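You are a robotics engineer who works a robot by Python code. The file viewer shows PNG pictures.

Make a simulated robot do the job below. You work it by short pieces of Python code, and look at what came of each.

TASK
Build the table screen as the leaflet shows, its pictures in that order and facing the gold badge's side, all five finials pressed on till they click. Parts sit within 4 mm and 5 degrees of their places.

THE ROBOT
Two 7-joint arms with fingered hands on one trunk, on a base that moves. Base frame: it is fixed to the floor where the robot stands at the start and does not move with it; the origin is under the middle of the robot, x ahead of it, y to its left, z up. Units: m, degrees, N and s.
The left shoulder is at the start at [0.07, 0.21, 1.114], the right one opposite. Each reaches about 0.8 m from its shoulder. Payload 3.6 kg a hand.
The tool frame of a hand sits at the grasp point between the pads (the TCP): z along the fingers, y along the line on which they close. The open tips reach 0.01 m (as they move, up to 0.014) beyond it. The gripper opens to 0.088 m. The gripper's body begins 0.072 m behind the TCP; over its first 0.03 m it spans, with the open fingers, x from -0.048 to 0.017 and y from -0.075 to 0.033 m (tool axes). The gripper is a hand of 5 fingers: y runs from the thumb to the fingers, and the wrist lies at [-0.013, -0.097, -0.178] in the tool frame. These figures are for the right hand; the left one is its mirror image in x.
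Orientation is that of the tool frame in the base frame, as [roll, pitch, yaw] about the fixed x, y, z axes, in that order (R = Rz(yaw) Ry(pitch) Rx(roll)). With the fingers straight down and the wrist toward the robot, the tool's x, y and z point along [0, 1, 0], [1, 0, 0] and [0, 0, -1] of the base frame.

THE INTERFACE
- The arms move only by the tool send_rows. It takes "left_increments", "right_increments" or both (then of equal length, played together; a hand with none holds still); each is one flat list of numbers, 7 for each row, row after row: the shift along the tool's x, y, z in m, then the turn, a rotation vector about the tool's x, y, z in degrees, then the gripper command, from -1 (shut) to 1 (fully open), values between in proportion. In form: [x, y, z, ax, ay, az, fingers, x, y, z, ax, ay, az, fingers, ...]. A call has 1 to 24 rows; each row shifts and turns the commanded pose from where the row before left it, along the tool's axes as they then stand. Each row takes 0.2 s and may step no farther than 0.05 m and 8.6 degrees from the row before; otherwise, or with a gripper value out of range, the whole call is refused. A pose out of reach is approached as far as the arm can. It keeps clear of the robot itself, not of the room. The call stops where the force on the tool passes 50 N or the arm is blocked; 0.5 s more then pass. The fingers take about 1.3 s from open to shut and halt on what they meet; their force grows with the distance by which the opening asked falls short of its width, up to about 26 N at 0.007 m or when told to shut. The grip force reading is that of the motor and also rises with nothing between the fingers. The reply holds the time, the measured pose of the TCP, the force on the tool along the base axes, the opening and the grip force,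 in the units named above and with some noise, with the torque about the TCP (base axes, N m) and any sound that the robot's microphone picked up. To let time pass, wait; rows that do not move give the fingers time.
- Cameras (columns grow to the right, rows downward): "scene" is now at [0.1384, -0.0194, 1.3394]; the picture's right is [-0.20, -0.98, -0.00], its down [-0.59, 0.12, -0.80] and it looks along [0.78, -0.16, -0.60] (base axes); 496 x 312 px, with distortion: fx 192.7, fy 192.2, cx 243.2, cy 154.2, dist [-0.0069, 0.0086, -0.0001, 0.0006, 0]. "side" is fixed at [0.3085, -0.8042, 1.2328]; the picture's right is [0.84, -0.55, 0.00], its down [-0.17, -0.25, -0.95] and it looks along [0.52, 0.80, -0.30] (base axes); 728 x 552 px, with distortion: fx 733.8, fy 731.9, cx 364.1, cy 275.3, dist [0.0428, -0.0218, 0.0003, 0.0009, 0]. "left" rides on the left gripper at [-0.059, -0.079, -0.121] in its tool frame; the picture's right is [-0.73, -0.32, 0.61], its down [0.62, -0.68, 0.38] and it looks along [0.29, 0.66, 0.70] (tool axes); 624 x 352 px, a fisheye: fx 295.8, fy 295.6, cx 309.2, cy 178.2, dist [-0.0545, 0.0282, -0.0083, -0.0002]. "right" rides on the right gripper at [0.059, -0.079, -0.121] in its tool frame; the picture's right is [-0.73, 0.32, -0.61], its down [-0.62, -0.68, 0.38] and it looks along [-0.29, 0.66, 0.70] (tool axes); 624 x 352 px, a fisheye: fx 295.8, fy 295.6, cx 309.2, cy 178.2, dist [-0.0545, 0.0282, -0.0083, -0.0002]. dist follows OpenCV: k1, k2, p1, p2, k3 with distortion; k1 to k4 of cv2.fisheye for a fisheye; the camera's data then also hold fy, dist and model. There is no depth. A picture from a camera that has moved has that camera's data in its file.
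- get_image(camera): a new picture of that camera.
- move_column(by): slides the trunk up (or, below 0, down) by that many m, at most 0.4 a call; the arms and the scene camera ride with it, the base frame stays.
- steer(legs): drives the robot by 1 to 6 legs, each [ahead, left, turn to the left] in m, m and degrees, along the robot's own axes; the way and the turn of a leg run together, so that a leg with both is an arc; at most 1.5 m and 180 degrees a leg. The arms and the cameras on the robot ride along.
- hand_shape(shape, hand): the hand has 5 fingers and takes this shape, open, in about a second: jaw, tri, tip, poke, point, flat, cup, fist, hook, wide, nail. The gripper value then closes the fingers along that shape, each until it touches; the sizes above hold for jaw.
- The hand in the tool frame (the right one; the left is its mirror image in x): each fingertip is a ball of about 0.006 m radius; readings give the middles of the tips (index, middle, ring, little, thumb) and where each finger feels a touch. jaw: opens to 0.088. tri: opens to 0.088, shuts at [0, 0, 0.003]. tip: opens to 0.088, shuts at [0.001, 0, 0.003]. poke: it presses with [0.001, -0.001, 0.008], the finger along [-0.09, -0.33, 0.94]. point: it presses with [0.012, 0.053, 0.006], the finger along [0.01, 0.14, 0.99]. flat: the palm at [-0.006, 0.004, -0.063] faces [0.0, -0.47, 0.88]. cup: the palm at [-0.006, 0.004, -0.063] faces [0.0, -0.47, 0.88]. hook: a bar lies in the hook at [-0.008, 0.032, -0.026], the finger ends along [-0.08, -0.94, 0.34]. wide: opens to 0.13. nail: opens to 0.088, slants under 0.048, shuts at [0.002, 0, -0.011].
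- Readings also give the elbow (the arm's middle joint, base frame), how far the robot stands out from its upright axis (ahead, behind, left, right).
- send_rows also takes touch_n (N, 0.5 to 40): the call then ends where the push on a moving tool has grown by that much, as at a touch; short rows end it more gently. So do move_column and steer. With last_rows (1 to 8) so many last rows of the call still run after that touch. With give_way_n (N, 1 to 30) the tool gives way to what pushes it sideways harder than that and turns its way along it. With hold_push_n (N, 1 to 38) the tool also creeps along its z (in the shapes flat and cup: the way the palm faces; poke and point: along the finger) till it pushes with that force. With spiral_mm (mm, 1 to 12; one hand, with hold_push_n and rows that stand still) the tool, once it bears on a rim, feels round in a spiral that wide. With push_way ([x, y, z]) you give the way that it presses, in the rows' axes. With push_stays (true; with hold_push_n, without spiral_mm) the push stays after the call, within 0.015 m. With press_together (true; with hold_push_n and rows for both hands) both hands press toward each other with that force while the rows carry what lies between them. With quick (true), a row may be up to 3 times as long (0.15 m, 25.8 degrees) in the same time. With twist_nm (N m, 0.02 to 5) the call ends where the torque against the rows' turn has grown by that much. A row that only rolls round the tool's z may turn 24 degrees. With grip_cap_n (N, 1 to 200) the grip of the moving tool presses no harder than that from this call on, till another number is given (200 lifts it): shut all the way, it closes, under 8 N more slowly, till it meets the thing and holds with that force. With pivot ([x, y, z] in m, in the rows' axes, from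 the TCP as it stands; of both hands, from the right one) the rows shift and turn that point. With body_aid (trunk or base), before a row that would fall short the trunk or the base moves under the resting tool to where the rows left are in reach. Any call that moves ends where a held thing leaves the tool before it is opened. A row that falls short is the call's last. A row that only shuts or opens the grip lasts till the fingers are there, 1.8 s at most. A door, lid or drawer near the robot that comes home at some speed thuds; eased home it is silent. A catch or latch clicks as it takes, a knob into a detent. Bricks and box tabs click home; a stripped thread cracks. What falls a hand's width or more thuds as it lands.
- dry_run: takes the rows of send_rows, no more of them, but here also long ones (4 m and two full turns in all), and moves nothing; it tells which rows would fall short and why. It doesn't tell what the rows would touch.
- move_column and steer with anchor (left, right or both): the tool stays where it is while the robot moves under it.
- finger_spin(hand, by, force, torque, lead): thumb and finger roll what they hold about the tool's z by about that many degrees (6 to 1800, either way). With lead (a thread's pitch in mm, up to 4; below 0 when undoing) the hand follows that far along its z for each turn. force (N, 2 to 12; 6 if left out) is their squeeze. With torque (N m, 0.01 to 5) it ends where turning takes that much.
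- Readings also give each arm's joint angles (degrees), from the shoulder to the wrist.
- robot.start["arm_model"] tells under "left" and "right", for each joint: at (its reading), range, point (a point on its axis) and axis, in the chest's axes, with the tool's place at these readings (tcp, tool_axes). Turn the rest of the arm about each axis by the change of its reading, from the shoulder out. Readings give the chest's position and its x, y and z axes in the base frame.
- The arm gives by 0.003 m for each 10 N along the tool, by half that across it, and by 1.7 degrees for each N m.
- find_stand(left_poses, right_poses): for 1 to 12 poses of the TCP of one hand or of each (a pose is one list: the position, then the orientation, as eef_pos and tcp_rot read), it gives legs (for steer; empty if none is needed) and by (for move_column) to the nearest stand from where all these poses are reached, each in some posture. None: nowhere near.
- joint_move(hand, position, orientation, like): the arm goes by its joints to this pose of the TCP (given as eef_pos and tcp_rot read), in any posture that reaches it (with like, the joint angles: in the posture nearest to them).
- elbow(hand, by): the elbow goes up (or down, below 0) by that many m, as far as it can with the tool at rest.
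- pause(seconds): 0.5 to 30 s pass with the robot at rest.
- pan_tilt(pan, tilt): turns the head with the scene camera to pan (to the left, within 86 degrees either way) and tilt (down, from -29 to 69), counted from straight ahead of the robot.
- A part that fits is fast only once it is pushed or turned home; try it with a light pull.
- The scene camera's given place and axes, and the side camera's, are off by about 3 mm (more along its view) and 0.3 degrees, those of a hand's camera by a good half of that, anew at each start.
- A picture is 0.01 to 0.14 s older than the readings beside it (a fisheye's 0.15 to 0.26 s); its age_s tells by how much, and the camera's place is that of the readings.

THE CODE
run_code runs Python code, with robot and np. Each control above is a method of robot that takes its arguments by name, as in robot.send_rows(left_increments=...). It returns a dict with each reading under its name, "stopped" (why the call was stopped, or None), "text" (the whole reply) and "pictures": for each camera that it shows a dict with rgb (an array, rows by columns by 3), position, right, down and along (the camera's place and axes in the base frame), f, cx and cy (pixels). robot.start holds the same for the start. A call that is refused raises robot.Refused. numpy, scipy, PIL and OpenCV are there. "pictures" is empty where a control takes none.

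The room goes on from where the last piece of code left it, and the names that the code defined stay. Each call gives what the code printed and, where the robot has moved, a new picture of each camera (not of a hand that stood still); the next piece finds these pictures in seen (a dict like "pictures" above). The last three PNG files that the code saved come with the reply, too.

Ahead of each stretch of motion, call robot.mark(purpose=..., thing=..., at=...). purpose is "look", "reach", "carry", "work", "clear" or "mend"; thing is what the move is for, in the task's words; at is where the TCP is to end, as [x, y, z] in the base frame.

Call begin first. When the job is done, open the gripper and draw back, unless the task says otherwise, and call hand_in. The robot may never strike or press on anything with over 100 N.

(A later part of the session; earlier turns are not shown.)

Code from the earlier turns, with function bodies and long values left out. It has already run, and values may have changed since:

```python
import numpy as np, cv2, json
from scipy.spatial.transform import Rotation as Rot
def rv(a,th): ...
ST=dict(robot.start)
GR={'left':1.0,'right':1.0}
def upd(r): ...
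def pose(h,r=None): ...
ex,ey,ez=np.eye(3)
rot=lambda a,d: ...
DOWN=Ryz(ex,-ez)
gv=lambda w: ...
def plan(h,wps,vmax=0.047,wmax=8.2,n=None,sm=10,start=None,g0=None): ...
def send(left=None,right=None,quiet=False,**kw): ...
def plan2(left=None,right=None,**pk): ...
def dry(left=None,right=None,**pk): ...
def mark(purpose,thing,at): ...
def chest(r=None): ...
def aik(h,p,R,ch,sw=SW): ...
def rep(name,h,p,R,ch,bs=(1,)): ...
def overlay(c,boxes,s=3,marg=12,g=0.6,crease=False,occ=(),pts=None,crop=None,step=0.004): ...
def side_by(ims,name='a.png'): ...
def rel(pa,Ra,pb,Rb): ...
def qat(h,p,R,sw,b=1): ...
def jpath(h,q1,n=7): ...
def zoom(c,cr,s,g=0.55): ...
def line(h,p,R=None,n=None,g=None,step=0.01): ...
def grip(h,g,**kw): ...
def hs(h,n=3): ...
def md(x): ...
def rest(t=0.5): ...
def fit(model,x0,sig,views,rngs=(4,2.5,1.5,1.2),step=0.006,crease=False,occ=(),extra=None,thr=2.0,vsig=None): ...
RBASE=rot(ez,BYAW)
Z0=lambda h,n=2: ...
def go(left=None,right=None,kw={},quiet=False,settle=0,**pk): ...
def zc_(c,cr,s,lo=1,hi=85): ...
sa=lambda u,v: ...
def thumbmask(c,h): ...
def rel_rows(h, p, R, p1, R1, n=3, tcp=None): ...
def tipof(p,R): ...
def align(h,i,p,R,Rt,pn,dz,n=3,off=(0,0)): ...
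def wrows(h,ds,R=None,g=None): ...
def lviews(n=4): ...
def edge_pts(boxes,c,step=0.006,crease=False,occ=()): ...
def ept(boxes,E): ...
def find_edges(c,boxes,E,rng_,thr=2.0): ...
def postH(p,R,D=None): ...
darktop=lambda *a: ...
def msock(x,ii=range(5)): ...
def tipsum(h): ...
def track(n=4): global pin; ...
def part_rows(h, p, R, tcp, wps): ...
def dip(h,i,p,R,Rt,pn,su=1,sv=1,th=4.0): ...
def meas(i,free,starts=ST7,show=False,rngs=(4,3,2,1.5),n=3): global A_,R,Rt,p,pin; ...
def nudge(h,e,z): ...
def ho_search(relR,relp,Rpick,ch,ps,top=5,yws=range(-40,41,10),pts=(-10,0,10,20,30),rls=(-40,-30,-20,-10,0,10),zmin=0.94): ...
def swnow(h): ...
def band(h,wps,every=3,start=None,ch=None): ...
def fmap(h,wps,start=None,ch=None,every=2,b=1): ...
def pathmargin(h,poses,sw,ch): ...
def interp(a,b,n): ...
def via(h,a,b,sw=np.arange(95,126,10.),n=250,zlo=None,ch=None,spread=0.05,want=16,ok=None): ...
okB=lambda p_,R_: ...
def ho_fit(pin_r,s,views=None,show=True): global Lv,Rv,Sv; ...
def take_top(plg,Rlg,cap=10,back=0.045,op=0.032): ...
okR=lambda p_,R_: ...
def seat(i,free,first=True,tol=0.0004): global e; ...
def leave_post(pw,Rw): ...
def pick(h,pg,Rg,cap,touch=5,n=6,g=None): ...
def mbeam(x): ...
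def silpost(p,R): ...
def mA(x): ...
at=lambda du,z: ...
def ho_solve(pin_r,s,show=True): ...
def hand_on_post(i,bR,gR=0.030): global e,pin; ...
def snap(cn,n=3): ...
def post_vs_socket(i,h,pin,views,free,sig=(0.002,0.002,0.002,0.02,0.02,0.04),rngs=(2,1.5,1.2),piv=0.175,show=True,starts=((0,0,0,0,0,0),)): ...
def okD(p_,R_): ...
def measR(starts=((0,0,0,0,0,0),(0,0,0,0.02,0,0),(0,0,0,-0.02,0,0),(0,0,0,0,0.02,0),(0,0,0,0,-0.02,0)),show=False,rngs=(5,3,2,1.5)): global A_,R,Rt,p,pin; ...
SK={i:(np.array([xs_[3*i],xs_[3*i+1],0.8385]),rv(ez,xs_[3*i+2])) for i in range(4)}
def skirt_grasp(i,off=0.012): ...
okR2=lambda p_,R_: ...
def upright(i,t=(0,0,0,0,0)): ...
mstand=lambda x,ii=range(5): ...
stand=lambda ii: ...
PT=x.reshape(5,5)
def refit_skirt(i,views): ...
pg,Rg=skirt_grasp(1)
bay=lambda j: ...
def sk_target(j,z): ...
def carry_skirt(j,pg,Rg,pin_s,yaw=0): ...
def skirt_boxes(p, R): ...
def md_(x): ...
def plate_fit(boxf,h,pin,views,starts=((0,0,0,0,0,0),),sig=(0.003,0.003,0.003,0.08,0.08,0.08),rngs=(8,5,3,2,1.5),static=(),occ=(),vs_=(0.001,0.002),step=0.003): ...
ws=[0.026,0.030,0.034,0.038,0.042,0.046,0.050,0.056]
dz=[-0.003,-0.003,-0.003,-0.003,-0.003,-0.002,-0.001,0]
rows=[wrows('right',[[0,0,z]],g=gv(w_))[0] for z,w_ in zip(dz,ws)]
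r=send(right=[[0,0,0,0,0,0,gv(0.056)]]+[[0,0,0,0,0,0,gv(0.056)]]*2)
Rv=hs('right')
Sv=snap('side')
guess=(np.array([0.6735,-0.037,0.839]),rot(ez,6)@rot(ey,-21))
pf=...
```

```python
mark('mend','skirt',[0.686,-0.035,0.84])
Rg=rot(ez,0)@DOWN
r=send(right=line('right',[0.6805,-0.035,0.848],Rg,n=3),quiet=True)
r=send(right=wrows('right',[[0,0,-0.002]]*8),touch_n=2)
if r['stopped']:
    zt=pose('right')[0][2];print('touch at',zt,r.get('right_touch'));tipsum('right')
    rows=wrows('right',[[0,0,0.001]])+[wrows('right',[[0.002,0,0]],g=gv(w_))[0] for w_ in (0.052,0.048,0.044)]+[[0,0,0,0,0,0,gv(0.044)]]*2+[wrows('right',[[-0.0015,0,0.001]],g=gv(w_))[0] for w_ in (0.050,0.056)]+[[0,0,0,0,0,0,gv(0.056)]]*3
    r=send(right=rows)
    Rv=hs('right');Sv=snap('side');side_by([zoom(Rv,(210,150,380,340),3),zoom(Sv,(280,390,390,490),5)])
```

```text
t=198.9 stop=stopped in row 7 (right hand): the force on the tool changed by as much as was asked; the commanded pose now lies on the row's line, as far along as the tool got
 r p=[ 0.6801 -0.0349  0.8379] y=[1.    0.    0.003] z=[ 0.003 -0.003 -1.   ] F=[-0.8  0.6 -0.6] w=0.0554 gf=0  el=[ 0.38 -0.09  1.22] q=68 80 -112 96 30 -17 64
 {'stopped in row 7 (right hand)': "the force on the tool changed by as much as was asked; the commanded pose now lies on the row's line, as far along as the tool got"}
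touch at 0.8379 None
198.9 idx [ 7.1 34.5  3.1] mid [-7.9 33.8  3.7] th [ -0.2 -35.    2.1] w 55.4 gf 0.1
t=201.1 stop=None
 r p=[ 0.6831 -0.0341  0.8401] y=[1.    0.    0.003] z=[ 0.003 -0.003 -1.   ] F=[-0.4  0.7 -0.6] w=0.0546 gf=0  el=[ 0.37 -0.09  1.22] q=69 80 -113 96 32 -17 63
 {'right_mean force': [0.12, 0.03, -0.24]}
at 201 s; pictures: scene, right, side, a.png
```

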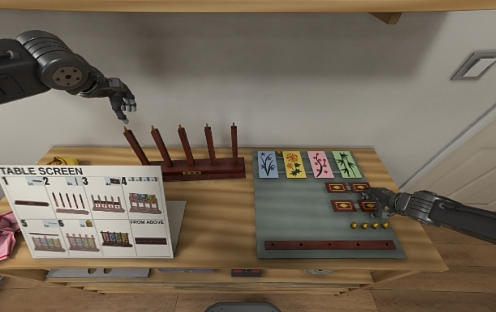

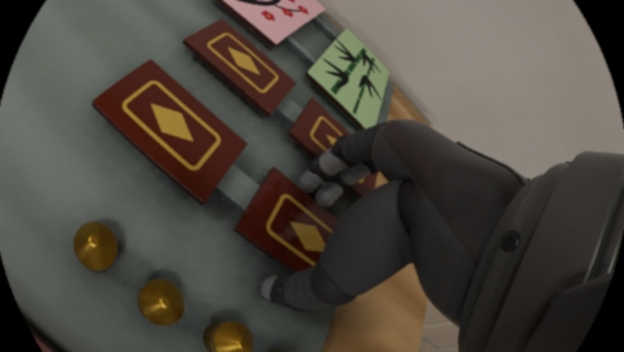

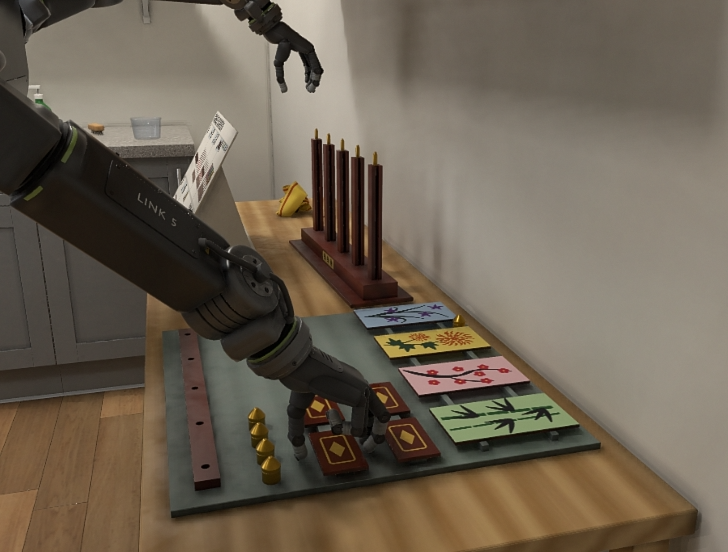

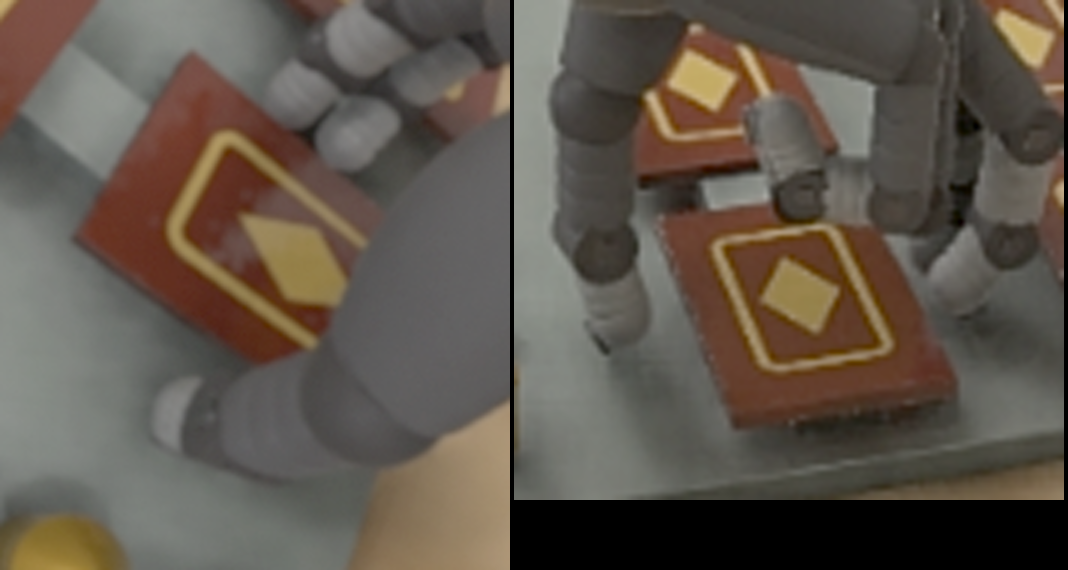

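```python
import inspect
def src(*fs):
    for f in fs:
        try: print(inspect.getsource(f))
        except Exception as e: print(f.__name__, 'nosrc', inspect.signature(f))
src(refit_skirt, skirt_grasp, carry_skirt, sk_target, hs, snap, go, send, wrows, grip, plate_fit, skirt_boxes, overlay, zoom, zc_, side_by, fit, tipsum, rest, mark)
print(pose('right'), SK)
```

```text
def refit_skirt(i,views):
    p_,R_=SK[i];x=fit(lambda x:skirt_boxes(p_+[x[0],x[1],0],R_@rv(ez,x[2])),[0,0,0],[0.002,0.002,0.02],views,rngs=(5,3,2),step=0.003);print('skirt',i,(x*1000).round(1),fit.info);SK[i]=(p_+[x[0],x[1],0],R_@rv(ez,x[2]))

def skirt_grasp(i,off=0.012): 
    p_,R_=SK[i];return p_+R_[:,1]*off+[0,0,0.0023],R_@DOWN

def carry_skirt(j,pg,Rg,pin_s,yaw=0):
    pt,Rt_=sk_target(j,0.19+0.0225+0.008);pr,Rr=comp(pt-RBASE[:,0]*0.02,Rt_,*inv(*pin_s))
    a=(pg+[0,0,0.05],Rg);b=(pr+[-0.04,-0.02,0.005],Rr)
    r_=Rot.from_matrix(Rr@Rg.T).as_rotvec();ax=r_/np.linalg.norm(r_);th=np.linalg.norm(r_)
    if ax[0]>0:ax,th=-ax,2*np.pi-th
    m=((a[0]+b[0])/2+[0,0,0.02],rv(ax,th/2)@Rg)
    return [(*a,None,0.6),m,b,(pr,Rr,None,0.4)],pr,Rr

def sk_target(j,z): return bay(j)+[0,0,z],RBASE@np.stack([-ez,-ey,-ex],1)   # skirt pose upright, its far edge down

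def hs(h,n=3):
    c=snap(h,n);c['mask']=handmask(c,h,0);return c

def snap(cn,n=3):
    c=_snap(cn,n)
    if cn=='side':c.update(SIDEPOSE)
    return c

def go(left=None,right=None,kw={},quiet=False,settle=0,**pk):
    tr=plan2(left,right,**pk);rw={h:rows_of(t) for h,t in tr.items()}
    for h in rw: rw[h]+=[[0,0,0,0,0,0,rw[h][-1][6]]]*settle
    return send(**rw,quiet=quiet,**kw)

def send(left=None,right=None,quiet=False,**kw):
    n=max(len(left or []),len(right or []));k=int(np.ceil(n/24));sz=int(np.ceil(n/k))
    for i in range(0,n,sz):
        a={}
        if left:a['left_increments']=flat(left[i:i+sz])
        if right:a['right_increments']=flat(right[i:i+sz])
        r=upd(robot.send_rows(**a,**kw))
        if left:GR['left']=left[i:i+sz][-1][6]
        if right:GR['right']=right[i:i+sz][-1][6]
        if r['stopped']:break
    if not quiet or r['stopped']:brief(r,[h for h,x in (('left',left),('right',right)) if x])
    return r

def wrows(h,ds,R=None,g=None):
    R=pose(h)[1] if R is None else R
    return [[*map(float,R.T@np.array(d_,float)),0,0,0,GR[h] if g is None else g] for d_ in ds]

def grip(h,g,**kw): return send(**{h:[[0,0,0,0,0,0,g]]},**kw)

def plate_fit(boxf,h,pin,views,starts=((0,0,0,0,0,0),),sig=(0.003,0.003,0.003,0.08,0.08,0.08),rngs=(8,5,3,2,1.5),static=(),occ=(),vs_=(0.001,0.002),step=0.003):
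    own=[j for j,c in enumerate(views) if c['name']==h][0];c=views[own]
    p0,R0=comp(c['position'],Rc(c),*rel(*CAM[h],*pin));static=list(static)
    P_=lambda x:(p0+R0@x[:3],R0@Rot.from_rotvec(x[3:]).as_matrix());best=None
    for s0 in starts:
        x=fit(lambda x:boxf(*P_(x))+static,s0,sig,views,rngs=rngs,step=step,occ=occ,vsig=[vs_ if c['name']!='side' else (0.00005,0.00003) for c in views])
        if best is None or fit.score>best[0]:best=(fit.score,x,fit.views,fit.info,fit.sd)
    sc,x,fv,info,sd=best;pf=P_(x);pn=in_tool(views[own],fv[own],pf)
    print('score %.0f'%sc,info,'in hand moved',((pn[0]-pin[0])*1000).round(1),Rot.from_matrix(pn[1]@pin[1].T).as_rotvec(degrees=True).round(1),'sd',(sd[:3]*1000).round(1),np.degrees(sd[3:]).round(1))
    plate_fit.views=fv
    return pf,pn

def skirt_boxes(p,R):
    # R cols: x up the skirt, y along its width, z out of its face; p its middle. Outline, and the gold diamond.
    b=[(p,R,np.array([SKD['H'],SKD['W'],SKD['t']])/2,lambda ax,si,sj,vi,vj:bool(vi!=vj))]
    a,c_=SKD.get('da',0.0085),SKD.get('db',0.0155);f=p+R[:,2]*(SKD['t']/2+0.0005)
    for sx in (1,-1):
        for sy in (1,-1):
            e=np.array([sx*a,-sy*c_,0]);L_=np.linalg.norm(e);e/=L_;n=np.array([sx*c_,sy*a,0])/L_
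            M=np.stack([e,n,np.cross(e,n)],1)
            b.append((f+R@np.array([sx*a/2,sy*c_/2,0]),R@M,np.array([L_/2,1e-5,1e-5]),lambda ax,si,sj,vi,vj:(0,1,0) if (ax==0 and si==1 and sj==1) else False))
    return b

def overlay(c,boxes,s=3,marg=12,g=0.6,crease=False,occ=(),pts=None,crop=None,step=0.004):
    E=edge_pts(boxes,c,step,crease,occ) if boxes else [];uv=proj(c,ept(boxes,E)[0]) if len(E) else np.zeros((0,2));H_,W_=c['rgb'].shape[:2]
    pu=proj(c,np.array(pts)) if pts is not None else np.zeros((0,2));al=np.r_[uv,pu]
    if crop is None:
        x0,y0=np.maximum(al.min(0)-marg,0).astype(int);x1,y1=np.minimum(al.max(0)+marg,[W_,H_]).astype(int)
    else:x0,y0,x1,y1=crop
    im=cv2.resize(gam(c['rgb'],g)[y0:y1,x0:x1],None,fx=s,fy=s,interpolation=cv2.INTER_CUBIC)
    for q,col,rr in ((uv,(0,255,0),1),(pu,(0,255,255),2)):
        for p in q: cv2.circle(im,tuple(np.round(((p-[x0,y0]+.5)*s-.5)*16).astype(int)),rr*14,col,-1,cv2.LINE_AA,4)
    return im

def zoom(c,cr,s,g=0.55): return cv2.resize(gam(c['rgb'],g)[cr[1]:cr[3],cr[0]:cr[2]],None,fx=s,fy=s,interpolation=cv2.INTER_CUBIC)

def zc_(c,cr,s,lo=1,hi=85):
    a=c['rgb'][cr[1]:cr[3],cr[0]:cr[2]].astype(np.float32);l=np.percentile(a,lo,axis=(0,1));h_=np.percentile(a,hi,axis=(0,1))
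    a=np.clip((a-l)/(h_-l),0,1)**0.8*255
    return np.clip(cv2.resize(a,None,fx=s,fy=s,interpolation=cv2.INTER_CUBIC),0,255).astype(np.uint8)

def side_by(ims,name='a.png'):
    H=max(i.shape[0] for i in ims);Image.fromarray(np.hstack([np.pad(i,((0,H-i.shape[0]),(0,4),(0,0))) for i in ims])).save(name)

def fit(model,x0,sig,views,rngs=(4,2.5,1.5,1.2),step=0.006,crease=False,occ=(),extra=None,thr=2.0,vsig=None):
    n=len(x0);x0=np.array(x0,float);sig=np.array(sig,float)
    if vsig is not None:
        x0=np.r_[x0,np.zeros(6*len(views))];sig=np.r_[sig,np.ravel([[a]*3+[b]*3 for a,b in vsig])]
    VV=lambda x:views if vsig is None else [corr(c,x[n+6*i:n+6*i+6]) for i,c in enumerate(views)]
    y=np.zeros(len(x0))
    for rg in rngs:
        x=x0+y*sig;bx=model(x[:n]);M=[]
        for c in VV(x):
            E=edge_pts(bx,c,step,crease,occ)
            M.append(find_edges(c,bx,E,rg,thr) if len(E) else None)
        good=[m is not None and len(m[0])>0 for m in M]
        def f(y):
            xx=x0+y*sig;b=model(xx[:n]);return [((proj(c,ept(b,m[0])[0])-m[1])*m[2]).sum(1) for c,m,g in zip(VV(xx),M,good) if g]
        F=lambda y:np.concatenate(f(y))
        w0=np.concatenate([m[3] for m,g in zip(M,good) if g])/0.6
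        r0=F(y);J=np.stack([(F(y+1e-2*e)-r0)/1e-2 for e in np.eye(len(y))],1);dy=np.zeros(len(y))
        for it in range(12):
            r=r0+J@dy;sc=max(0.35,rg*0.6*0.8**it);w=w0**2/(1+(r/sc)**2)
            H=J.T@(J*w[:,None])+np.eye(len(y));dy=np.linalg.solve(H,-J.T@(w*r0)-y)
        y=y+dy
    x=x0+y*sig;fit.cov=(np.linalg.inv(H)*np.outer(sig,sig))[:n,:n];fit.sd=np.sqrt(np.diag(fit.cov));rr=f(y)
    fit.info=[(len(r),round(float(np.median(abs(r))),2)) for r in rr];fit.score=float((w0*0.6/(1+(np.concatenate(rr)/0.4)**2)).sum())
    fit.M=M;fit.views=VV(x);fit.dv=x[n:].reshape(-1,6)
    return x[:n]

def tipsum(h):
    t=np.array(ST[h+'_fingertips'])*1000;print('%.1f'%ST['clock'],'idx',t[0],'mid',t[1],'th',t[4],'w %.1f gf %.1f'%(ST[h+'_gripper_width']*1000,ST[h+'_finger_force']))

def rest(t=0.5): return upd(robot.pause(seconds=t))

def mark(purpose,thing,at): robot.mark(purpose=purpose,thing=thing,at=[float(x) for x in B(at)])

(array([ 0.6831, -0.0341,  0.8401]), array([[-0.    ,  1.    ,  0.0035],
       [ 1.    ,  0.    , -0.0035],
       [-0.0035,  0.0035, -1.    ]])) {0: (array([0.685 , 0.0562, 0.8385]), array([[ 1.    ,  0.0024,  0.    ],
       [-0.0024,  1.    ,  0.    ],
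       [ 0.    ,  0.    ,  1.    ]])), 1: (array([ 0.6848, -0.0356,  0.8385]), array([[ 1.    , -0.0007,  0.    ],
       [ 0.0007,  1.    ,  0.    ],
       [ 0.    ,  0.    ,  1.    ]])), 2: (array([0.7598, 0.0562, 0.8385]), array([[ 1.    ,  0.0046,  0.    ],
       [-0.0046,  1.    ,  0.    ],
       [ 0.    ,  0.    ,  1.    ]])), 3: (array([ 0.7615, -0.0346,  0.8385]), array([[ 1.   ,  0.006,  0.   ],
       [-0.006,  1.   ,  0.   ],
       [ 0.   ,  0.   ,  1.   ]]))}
at 201 s; pictures: none, as the robot has not moved
```

```python
cr_=hs('right',4);cs_=snap('side',3)
old=SK[1]
best=None
for du in (0,0.002,0.004):
    p_,R_=old
    x=fit(lambda x:skirt_boxes(p_+[x[0],x[1],x[3]],R_@rv(ez,x[2])),[du,0,0,0],[0.003,0.003,0.04,0.0003],[cr_],rngs=(5,3,2),step=0.003)
    print(du,(x*1000).round(1),fit.info,fit.score)
    if best is None or fit.score>best[0]:best=(fit.score,x)
x=best[1];cand=(old[0]+[x[0],x[1],0],old[1]@rv(ez,x[2]))
pr_,Rr_=pose('right');tp=np.array(ST['right_fingertips']);tipsum('right')
tw=pr_+tp@Rr_.T
print(tw.round(4))
side_by([overlay(cr_,skirt_boxes(*cand),s=3,marg=50,pts=tw[[0,1,4]])],'a.png')
side_by([overlay(cs_,skirt_boxes(*cand),s=6,marg=40,pts=tw[[0,1,4]])],'b.png')
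```

```text
0 [ 0.9 -3.4 -9.   0.1] [(48, 0.15)] 36.46144056727542
0.002 [ 0.9 -3.4 -8.8  0.1] [(48, 0.14)] 36.548080219145724
0.004 [ 1.  -3.5 -7.7  0.1] [(33, 0.14)] 20.44549206811021
201.1 idx [ 7.1 34.5  3.1] mid [-6.8 33.9  3.3] th [  0.2 -34.1   1.7] w 54.6 gf 0.1
[[ 0.7177 -0.027   0.8371]
 [ 0.7171 -0.0409  0.8369]
 [ 0.6766 -0.0548  0.8874]
 [ 0.6757 -0.0639  0.8919]
 [ 0.6491 -0.0339  0.8383]]
at 201 s; pictures: a.png, b.png
```

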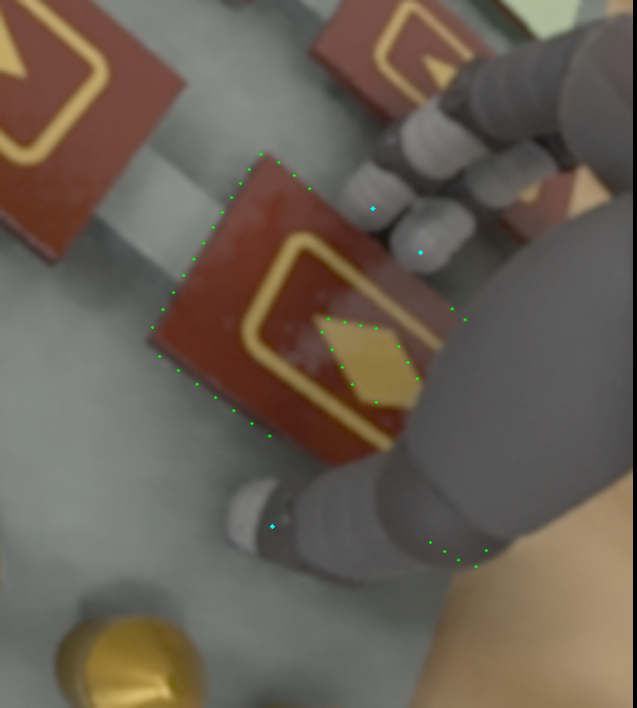

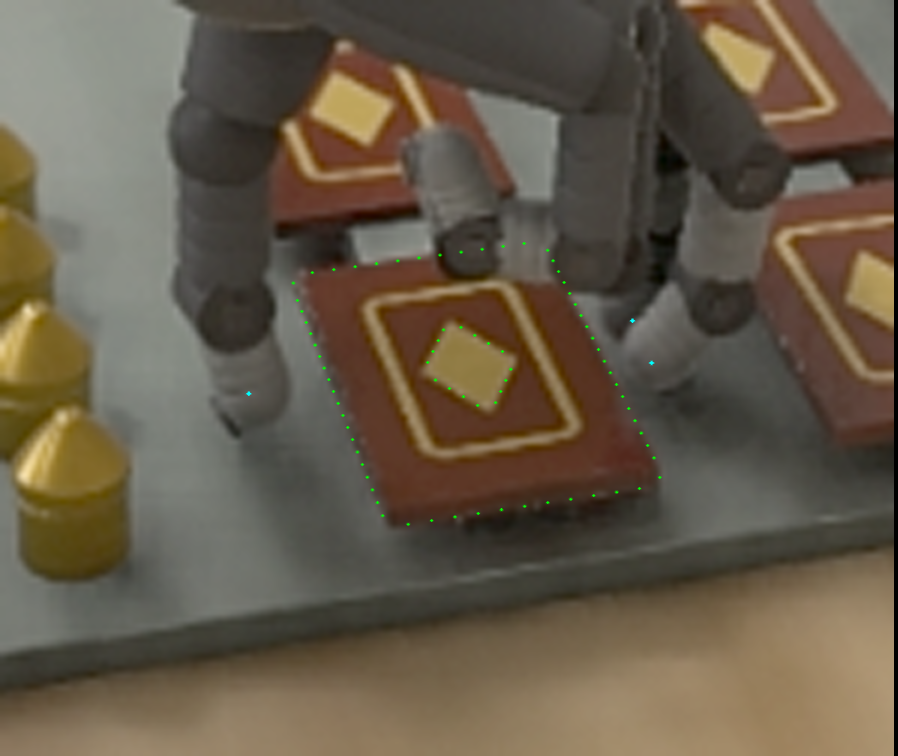

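```python
SK[1]=cand
mark('reach','skirt',SK[1][0]+[0,0.005,0.003])
send(right=wrows('right',[[0.0024,0,0.0014]])+Z0('right',1))
r=grip('right',gv(0.038),grip_cap_n=4);tipsum('right')
rest(0.5);tipsum('right')
cr_=hs('right',3);cs_=snap('side',3)
pr_,Rr_=pose('right');tp=np.array(ST['right_fingertips']);tw=pr_+tp@Rr_.T;print(tw.round(4))
side_by([overlay(cr_,skirt_boxes(*SK[1]),s=3,marg=50,pts=tw[[0,1,4]]),overlay(cs_,skirt_boxes(*SK[1]),s=6,marg=30,pts=tw[[0,1,4]])],'a.png')
```

```text
t=201.7 stop=None
 r p=[ 0.6862 -0.0337  0.8422] y=[1.    0.    0.003] z=[ 0.003 -0.002 -1.   ] F=[-0.2 -0.1  0.1] w=0.0546 gf=0  el=[ 0.38 -0.09  1.22] q=70 80 -113 96 33 -17 62
t=202.9 stop=None
 r p=[ 0.6864 -0.0337  0.8424] y=[1.    0.    0.003] z=[ 0.003 -0.003 -1.   ] F=[-0.2  0.4 -0.9] w=0.0421 gf=4 xx--x el=[ 0.38 -0.09  1.22] q=70 80 -113 96 33 -17 62
 {'right_mean force': [-0.1, -0.13, 0.01]}
202.9 idx [ 6.3 26.4  2.8] mid [-6.6 26.7  2.7] th [  0.  -26.8   2.7] w 42.1 gf 4.4
203.4 idx [ 6.3 26.4  2.8] mid [-6.6 26.7  2.7] th [  0.6 -27.2   2.7] w 41.6 gf 4.1
[[ 0.7127 -0.0273  0.8397]
 [ 0.713  -0.0402  0.8398]
 [ 0.6809 -0.0545  0.8948]
 [ 0.6806 -0.0644  0.8979]
 [ 0.6591 -0.033   0.8396]]
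at 203 s; pictures: scene, right, side, a.png
```

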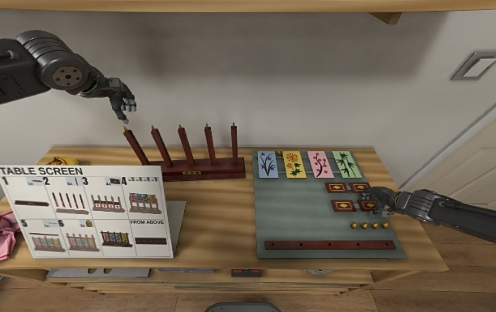

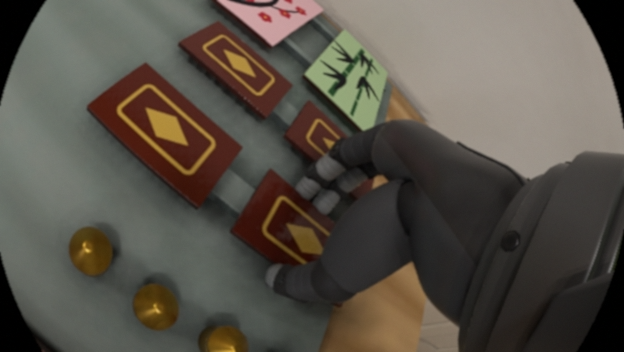

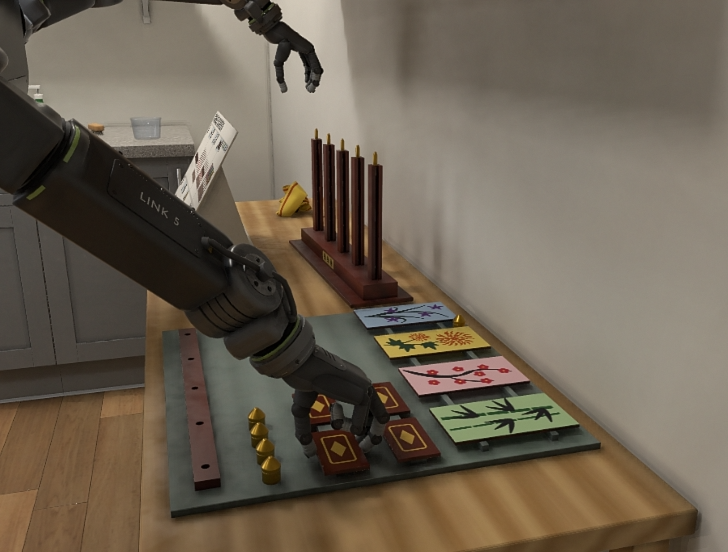

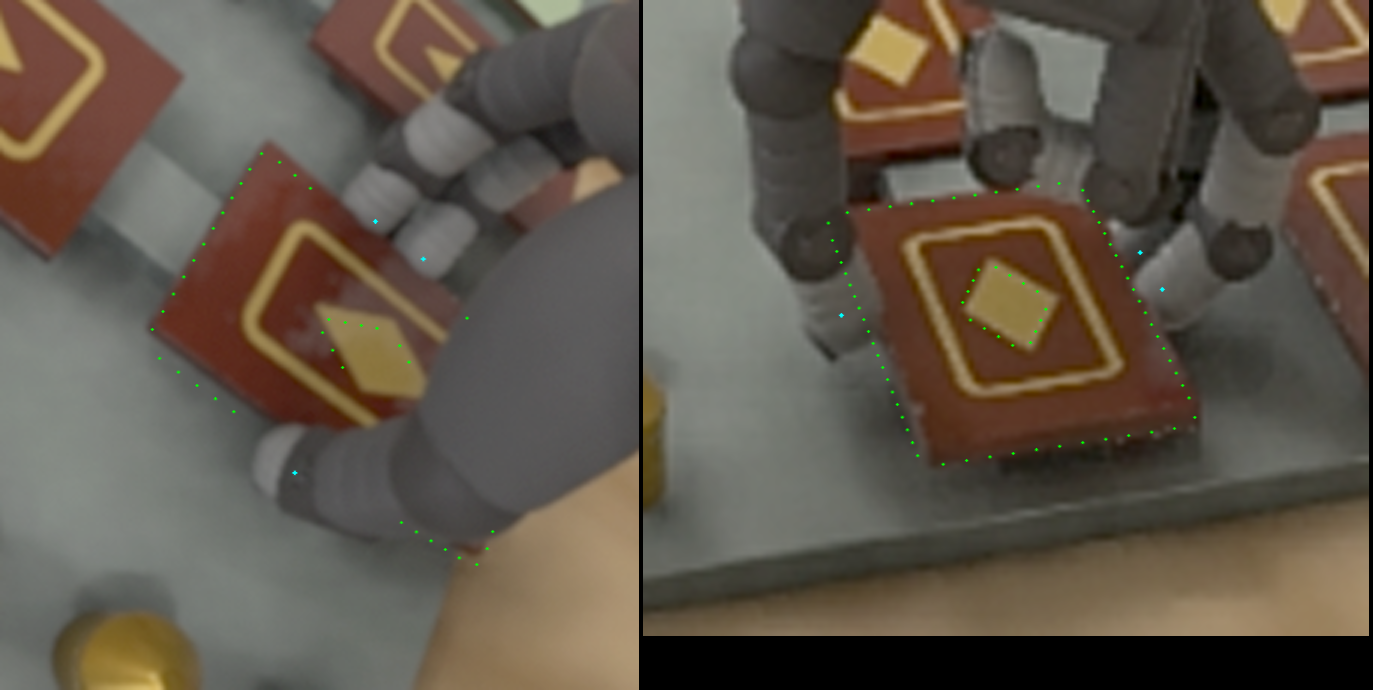

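```python
pg,Rg=pose('right')
pin0=rel(pg,Rg,SK[1][0]+[0.0007,0,0],SK[1][1])
print(pin0)
mark('carry','skirt',pg+[0,0,0.05])
send(right=wrows('right',[[0,0,0.004],[0,0,0.008],[0,0,0.012],[0,0,0.014],[0,0,0.008]])+Z0('right',2));tipsum('right')
cr_=hs('right',3);cs_=snap('side',3)
pf,pin_s=plate_fit(skirt_boxes,'right',pin0,[cr_,cs_])
print(pin_s[0]*1000,Rot.from_matrix(pin_s[1]@DOWN).as_rotvec(degrees=True))
fv=plate_fit.views
side_by([overlay(fv[0],skirt_boxes(*pf),s=3,marg=50),overlay(fv[1],skirt_boxes(*pf),s=6,marg=30)],'a.png')
```

```text
(array([-0.0054,  0.0001,  0.0039]), array([[-0.0081,  1.    , -0.0035],
       [ 1.    ,  0.0081,  0.0035],
       [ 0.0035, -0.0035, -1.    ]]))
t=204.9 stop=None
 r p=[ 0.6852 -0.0346  0.888 ] y=[1.    0.    0.003] z=[ 0.003 -0.003 -1.   ] F=[ 0.9 -0.1 -0.4] w=0.0413 gf=4 xx--x el=[ 0.35 -0.1   1.23] q=77 86 -113 102 47 -23 46
 {'right_mean force': [0.45, 0.15, -0.12]}
204.9 idx [ 6.3 26.4  2.8] mid [-6.6 26.7  2.7] th [ -0.7 -26.8   2.4] w 41.3 gf 3.8
score 99 [(49, 0.13), (101, 0.18)] in hand moved [ 1.2  0.6 -0.9] [ 0.5  2.8 -0.2] sd [0.2 0.8 0.5] [0.3 0.4 0.2]
[-4.157   0.7594  3.0031] [0.7508 2.962  0.2403]
at 205 s; pictures: scene, right, side, a.png
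```

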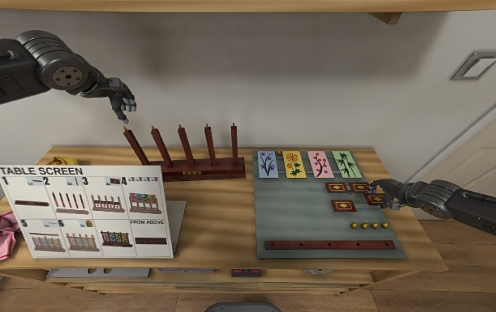

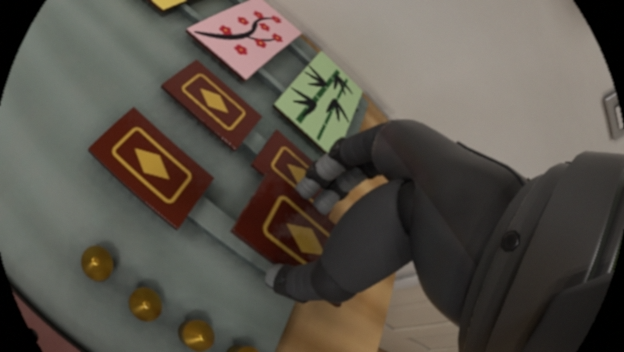

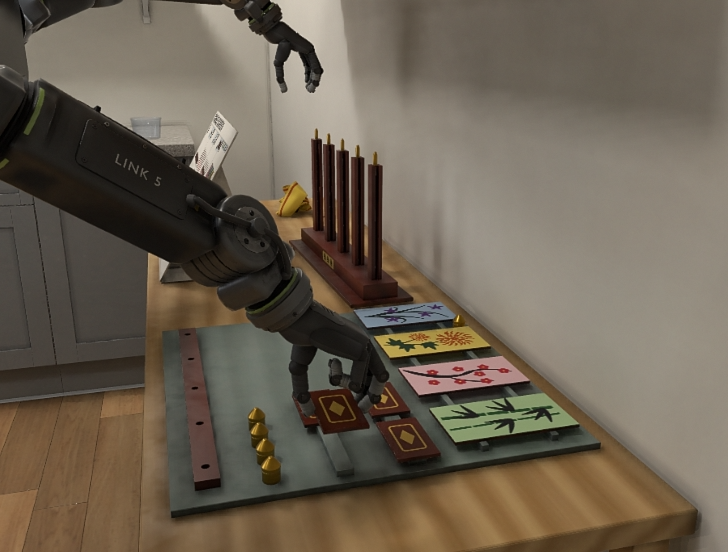

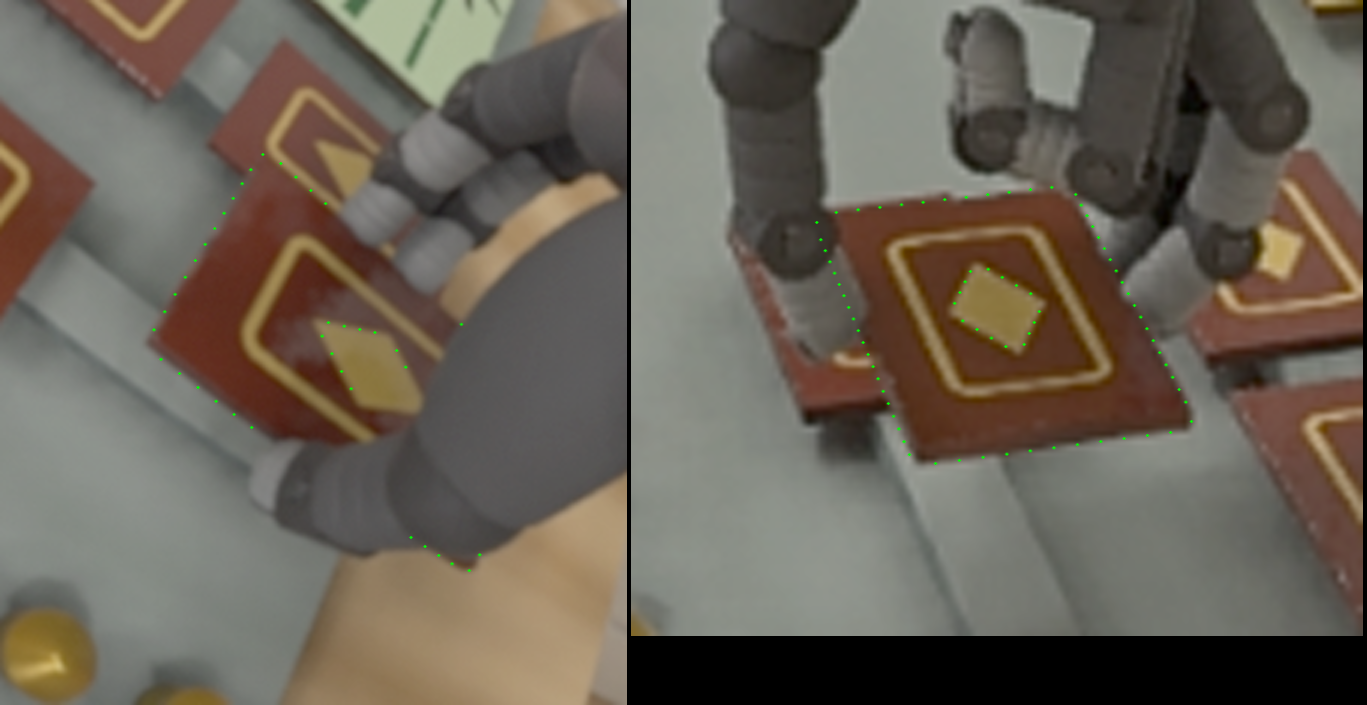

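```python
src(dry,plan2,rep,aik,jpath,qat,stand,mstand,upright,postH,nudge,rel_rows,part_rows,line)
wp,pr,Rr=carry_skirt(3,pg,Rg,pin_s)
wp=wp[1:]
for w in wp: print(w[0], w[1][:,1], w[1][:,2]); rep('w','right',w[0],w[1],chest())
print(PT)
```

```text
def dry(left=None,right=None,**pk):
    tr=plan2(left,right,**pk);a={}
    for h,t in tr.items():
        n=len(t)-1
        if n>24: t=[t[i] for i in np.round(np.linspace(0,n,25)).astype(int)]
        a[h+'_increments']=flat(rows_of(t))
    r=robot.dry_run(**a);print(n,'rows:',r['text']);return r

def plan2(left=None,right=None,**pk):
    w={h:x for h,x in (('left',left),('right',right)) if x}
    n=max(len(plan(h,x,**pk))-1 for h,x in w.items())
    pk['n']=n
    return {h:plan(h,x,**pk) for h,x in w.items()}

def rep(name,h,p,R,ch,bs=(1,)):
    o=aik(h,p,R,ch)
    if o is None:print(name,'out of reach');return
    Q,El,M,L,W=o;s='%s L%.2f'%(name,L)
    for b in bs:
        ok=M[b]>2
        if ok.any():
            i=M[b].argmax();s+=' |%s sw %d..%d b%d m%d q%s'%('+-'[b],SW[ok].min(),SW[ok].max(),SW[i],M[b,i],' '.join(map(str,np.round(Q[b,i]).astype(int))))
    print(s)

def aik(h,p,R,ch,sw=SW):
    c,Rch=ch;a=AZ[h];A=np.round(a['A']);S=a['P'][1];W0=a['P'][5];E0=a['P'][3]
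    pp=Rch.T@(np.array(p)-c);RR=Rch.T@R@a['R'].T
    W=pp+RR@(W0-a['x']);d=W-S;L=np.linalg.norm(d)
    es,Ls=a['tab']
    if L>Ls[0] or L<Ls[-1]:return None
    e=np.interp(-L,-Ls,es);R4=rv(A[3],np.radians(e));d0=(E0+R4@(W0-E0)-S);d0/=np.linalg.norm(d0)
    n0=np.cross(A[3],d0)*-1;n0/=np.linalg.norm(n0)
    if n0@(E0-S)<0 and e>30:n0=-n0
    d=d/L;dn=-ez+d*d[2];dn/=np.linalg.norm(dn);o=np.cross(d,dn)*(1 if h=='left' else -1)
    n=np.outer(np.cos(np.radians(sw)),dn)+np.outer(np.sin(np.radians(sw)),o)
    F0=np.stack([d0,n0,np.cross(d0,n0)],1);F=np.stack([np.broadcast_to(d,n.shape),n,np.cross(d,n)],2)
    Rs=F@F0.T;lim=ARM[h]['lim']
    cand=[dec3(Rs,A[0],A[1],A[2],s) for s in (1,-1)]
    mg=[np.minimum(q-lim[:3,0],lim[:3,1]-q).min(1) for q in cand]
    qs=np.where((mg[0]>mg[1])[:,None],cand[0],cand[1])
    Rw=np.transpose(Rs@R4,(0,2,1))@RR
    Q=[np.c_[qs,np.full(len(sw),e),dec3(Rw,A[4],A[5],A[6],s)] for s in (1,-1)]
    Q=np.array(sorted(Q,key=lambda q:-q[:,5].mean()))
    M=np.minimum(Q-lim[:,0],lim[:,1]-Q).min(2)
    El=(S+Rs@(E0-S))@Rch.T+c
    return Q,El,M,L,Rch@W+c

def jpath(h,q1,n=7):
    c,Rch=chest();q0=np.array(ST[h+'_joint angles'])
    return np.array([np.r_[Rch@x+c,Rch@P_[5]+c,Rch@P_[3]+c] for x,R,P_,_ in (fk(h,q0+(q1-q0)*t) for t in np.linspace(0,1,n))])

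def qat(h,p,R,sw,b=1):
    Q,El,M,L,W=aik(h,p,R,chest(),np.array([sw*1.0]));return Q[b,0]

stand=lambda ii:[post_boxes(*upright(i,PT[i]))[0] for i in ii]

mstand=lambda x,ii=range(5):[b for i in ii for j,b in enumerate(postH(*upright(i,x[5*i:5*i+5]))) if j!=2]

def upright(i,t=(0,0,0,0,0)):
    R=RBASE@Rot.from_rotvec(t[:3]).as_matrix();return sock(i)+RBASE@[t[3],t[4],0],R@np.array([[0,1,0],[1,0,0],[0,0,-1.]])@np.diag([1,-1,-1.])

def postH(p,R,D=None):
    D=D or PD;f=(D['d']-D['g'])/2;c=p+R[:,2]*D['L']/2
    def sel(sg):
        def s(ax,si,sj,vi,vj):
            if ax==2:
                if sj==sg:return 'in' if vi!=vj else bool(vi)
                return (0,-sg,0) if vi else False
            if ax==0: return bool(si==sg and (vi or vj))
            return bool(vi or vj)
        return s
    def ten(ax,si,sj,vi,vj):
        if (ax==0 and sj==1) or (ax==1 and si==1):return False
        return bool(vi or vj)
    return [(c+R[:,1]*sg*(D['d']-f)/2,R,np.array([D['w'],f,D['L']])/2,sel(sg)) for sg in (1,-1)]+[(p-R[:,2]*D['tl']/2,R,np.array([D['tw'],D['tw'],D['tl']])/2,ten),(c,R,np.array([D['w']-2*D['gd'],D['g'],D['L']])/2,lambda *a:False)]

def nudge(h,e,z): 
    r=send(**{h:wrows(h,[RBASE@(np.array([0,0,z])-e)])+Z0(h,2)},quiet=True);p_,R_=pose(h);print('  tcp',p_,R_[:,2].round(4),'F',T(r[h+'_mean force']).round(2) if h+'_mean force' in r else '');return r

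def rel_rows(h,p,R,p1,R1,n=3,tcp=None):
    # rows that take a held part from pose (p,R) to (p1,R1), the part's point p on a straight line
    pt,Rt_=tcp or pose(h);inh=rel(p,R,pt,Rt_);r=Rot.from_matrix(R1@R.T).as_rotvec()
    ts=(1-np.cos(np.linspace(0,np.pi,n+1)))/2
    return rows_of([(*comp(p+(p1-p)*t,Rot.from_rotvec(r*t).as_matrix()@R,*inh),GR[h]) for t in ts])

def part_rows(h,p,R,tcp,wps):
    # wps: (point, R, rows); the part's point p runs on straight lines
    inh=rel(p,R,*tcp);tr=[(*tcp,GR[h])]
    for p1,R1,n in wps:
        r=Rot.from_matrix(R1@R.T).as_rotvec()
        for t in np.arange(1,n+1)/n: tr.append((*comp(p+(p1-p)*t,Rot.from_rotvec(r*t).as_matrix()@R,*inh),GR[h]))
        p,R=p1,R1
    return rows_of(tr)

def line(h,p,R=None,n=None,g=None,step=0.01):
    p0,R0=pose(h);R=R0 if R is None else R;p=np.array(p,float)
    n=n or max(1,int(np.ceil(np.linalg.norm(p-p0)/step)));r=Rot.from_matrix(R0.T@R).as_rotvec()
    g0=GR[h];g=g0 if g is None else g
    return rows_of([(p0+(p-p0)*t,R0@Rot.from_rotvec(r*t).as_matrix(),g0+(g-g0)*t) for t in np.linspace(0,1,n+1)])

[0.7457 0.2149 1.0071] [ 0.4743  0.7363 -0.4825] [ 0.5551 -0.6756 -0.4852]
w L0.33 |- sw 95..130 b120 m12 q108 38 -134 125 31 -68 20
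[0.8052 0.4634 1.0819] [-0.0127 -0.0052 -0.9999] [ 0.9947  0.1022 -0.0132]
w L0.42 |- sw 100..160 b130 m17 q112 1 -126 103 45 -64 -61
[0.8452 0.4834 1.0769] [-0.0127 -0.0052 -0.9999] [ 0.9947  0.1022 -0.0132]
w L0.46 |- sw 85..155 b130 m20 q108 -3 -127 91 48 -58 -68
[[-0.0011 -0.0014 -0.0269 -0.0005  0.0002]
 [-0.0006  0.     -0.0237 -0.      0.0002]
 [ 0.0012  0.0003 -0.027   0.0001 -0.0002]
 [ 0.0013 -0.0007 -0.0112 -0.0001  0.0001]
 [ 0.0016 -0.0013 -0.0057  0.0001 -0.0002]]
at 205 s; pictures: none, as the robot has not moved
```

```python
d_=dry(right=wp+[(pr+RBASE[:,0]*0.02,Rr),(pr+RBASE[:,0]*0.02+[0,0,-0.175],Rr)])
for z in (0,-0.06,-0.12,-0.175):
    rep('z%.2f'%z,'right',pr+RBASE[:,0]*0.02+[0,0,z],Rr,chest());o=aik('right',pr+RBASE[:,0]*0.02+[0,0,z],Rr,chest());i=o[2][1].argmax();print('  el',o[1][i],'wr',o[4])
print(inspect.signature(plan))
```

```text
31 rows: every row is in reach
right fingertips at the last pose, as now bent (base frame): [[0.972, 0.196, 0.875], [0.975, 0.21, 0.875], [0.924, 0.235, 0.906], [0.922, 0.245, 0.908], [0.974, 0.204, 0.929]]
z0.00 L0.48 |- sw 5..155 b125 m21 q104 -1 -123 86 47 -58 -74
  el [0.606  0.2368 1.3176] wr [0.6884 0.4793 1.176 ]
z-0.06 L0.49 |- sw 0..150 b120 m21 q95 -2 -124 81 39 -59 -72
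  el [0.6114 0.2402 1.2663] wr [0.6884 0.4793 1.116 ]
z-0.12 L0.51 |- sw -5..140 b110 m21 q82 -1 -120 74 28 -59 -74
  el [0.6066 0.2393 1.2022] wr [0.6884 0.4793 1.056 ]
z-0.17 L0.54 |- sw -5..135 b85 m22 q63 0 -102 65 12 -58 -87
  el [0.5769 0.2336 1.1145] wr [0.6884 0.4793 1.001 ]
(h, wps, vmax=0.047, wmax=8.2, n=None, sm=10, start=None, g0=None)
at 205 s; pictures: scene, side
```

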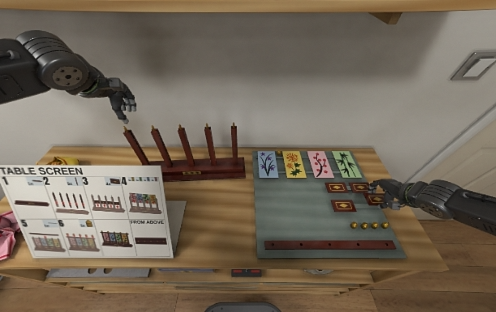

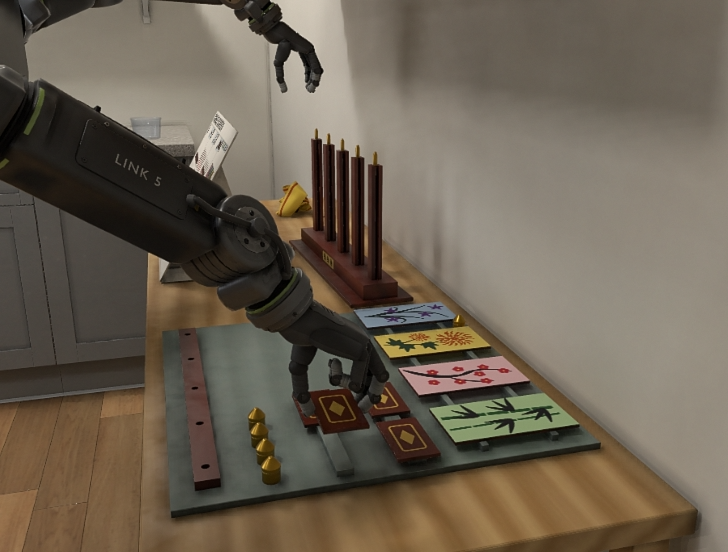

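```python
mark('carry','skirt',pr)
r=go(right=wp,settle=2);tipsum('right')
cr_=hs('right',3);cs_=snap('side',3);cl_=hs('left',3)
bx=mstand(PT.ravel(),[3,4])
pf,pin_s2=plate_fit(skirt_boxes,'right',pin_s,[cr_,cs_,cl_],static=mstand(PT.ravel(),[2,3,4]))
fv=plate_fit.views
def sk_err(pf,j):
    pt,Rt_=sk_target(j,0.19+0.0225);e=RBASE.T@(pf[0]-pt);a=RBASE.T@Rot.from_matrix(pf[1]@Rt_.T).as_rotvec(degrees=True);print('err mm',(e*1000).round(1),'deg',a.round(1));return e,a
sk_err(pf,3)
side_by([overlay(fv[0],skirt_boxes(*pf)+mstand(PT.ravel(),[3,4]),s=3,marg=20),overlay(fv[1],skirt_boxes(*pf)+mstand(PT.ravel(),[3,4]),s=4,marg=20)],'a.png')
side_by([overlay(fv[2],skirt_boxes(*pf)+mstand(PT.ravel(),[3,4]),s=5,marg=20)],'b.png')
```

```text
t=212.3 stop=None
 r p=[0.8455 0.4842 1.0763] y=[-0.015 -0.005 -1.   ] z=[ 0.995  0.099 -0.016] F=[-0.4 -0.2 -0.9] w=0.0412 gf=4 xx--x el=[0.61 0.23 1.31] q=102 1 -119 91 44 -64 -73
 {'right_mean force': [0.04, 0.05, -0.25]}
212.3 idx [ 6.3 26.4  2.8] mid [-6.6 26.7  2.7] th [ -0.4 -27.5   2.6] w 41.2 gf 3.9
score 1567 [(384, 0.29), (1074, 0.12), (878, 0.27)] in hand moved [-0.3  0.5  1.1] [-1.3 -0.5  0.3] sd [0.2 0.1 0.1] [0.2 0.2 0.2]
err mm [-15.2   6.7   7.9] deg [0.3 1.4 0.3]
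at 212 s; pictures: scene, right, side, a.png, b.png
```

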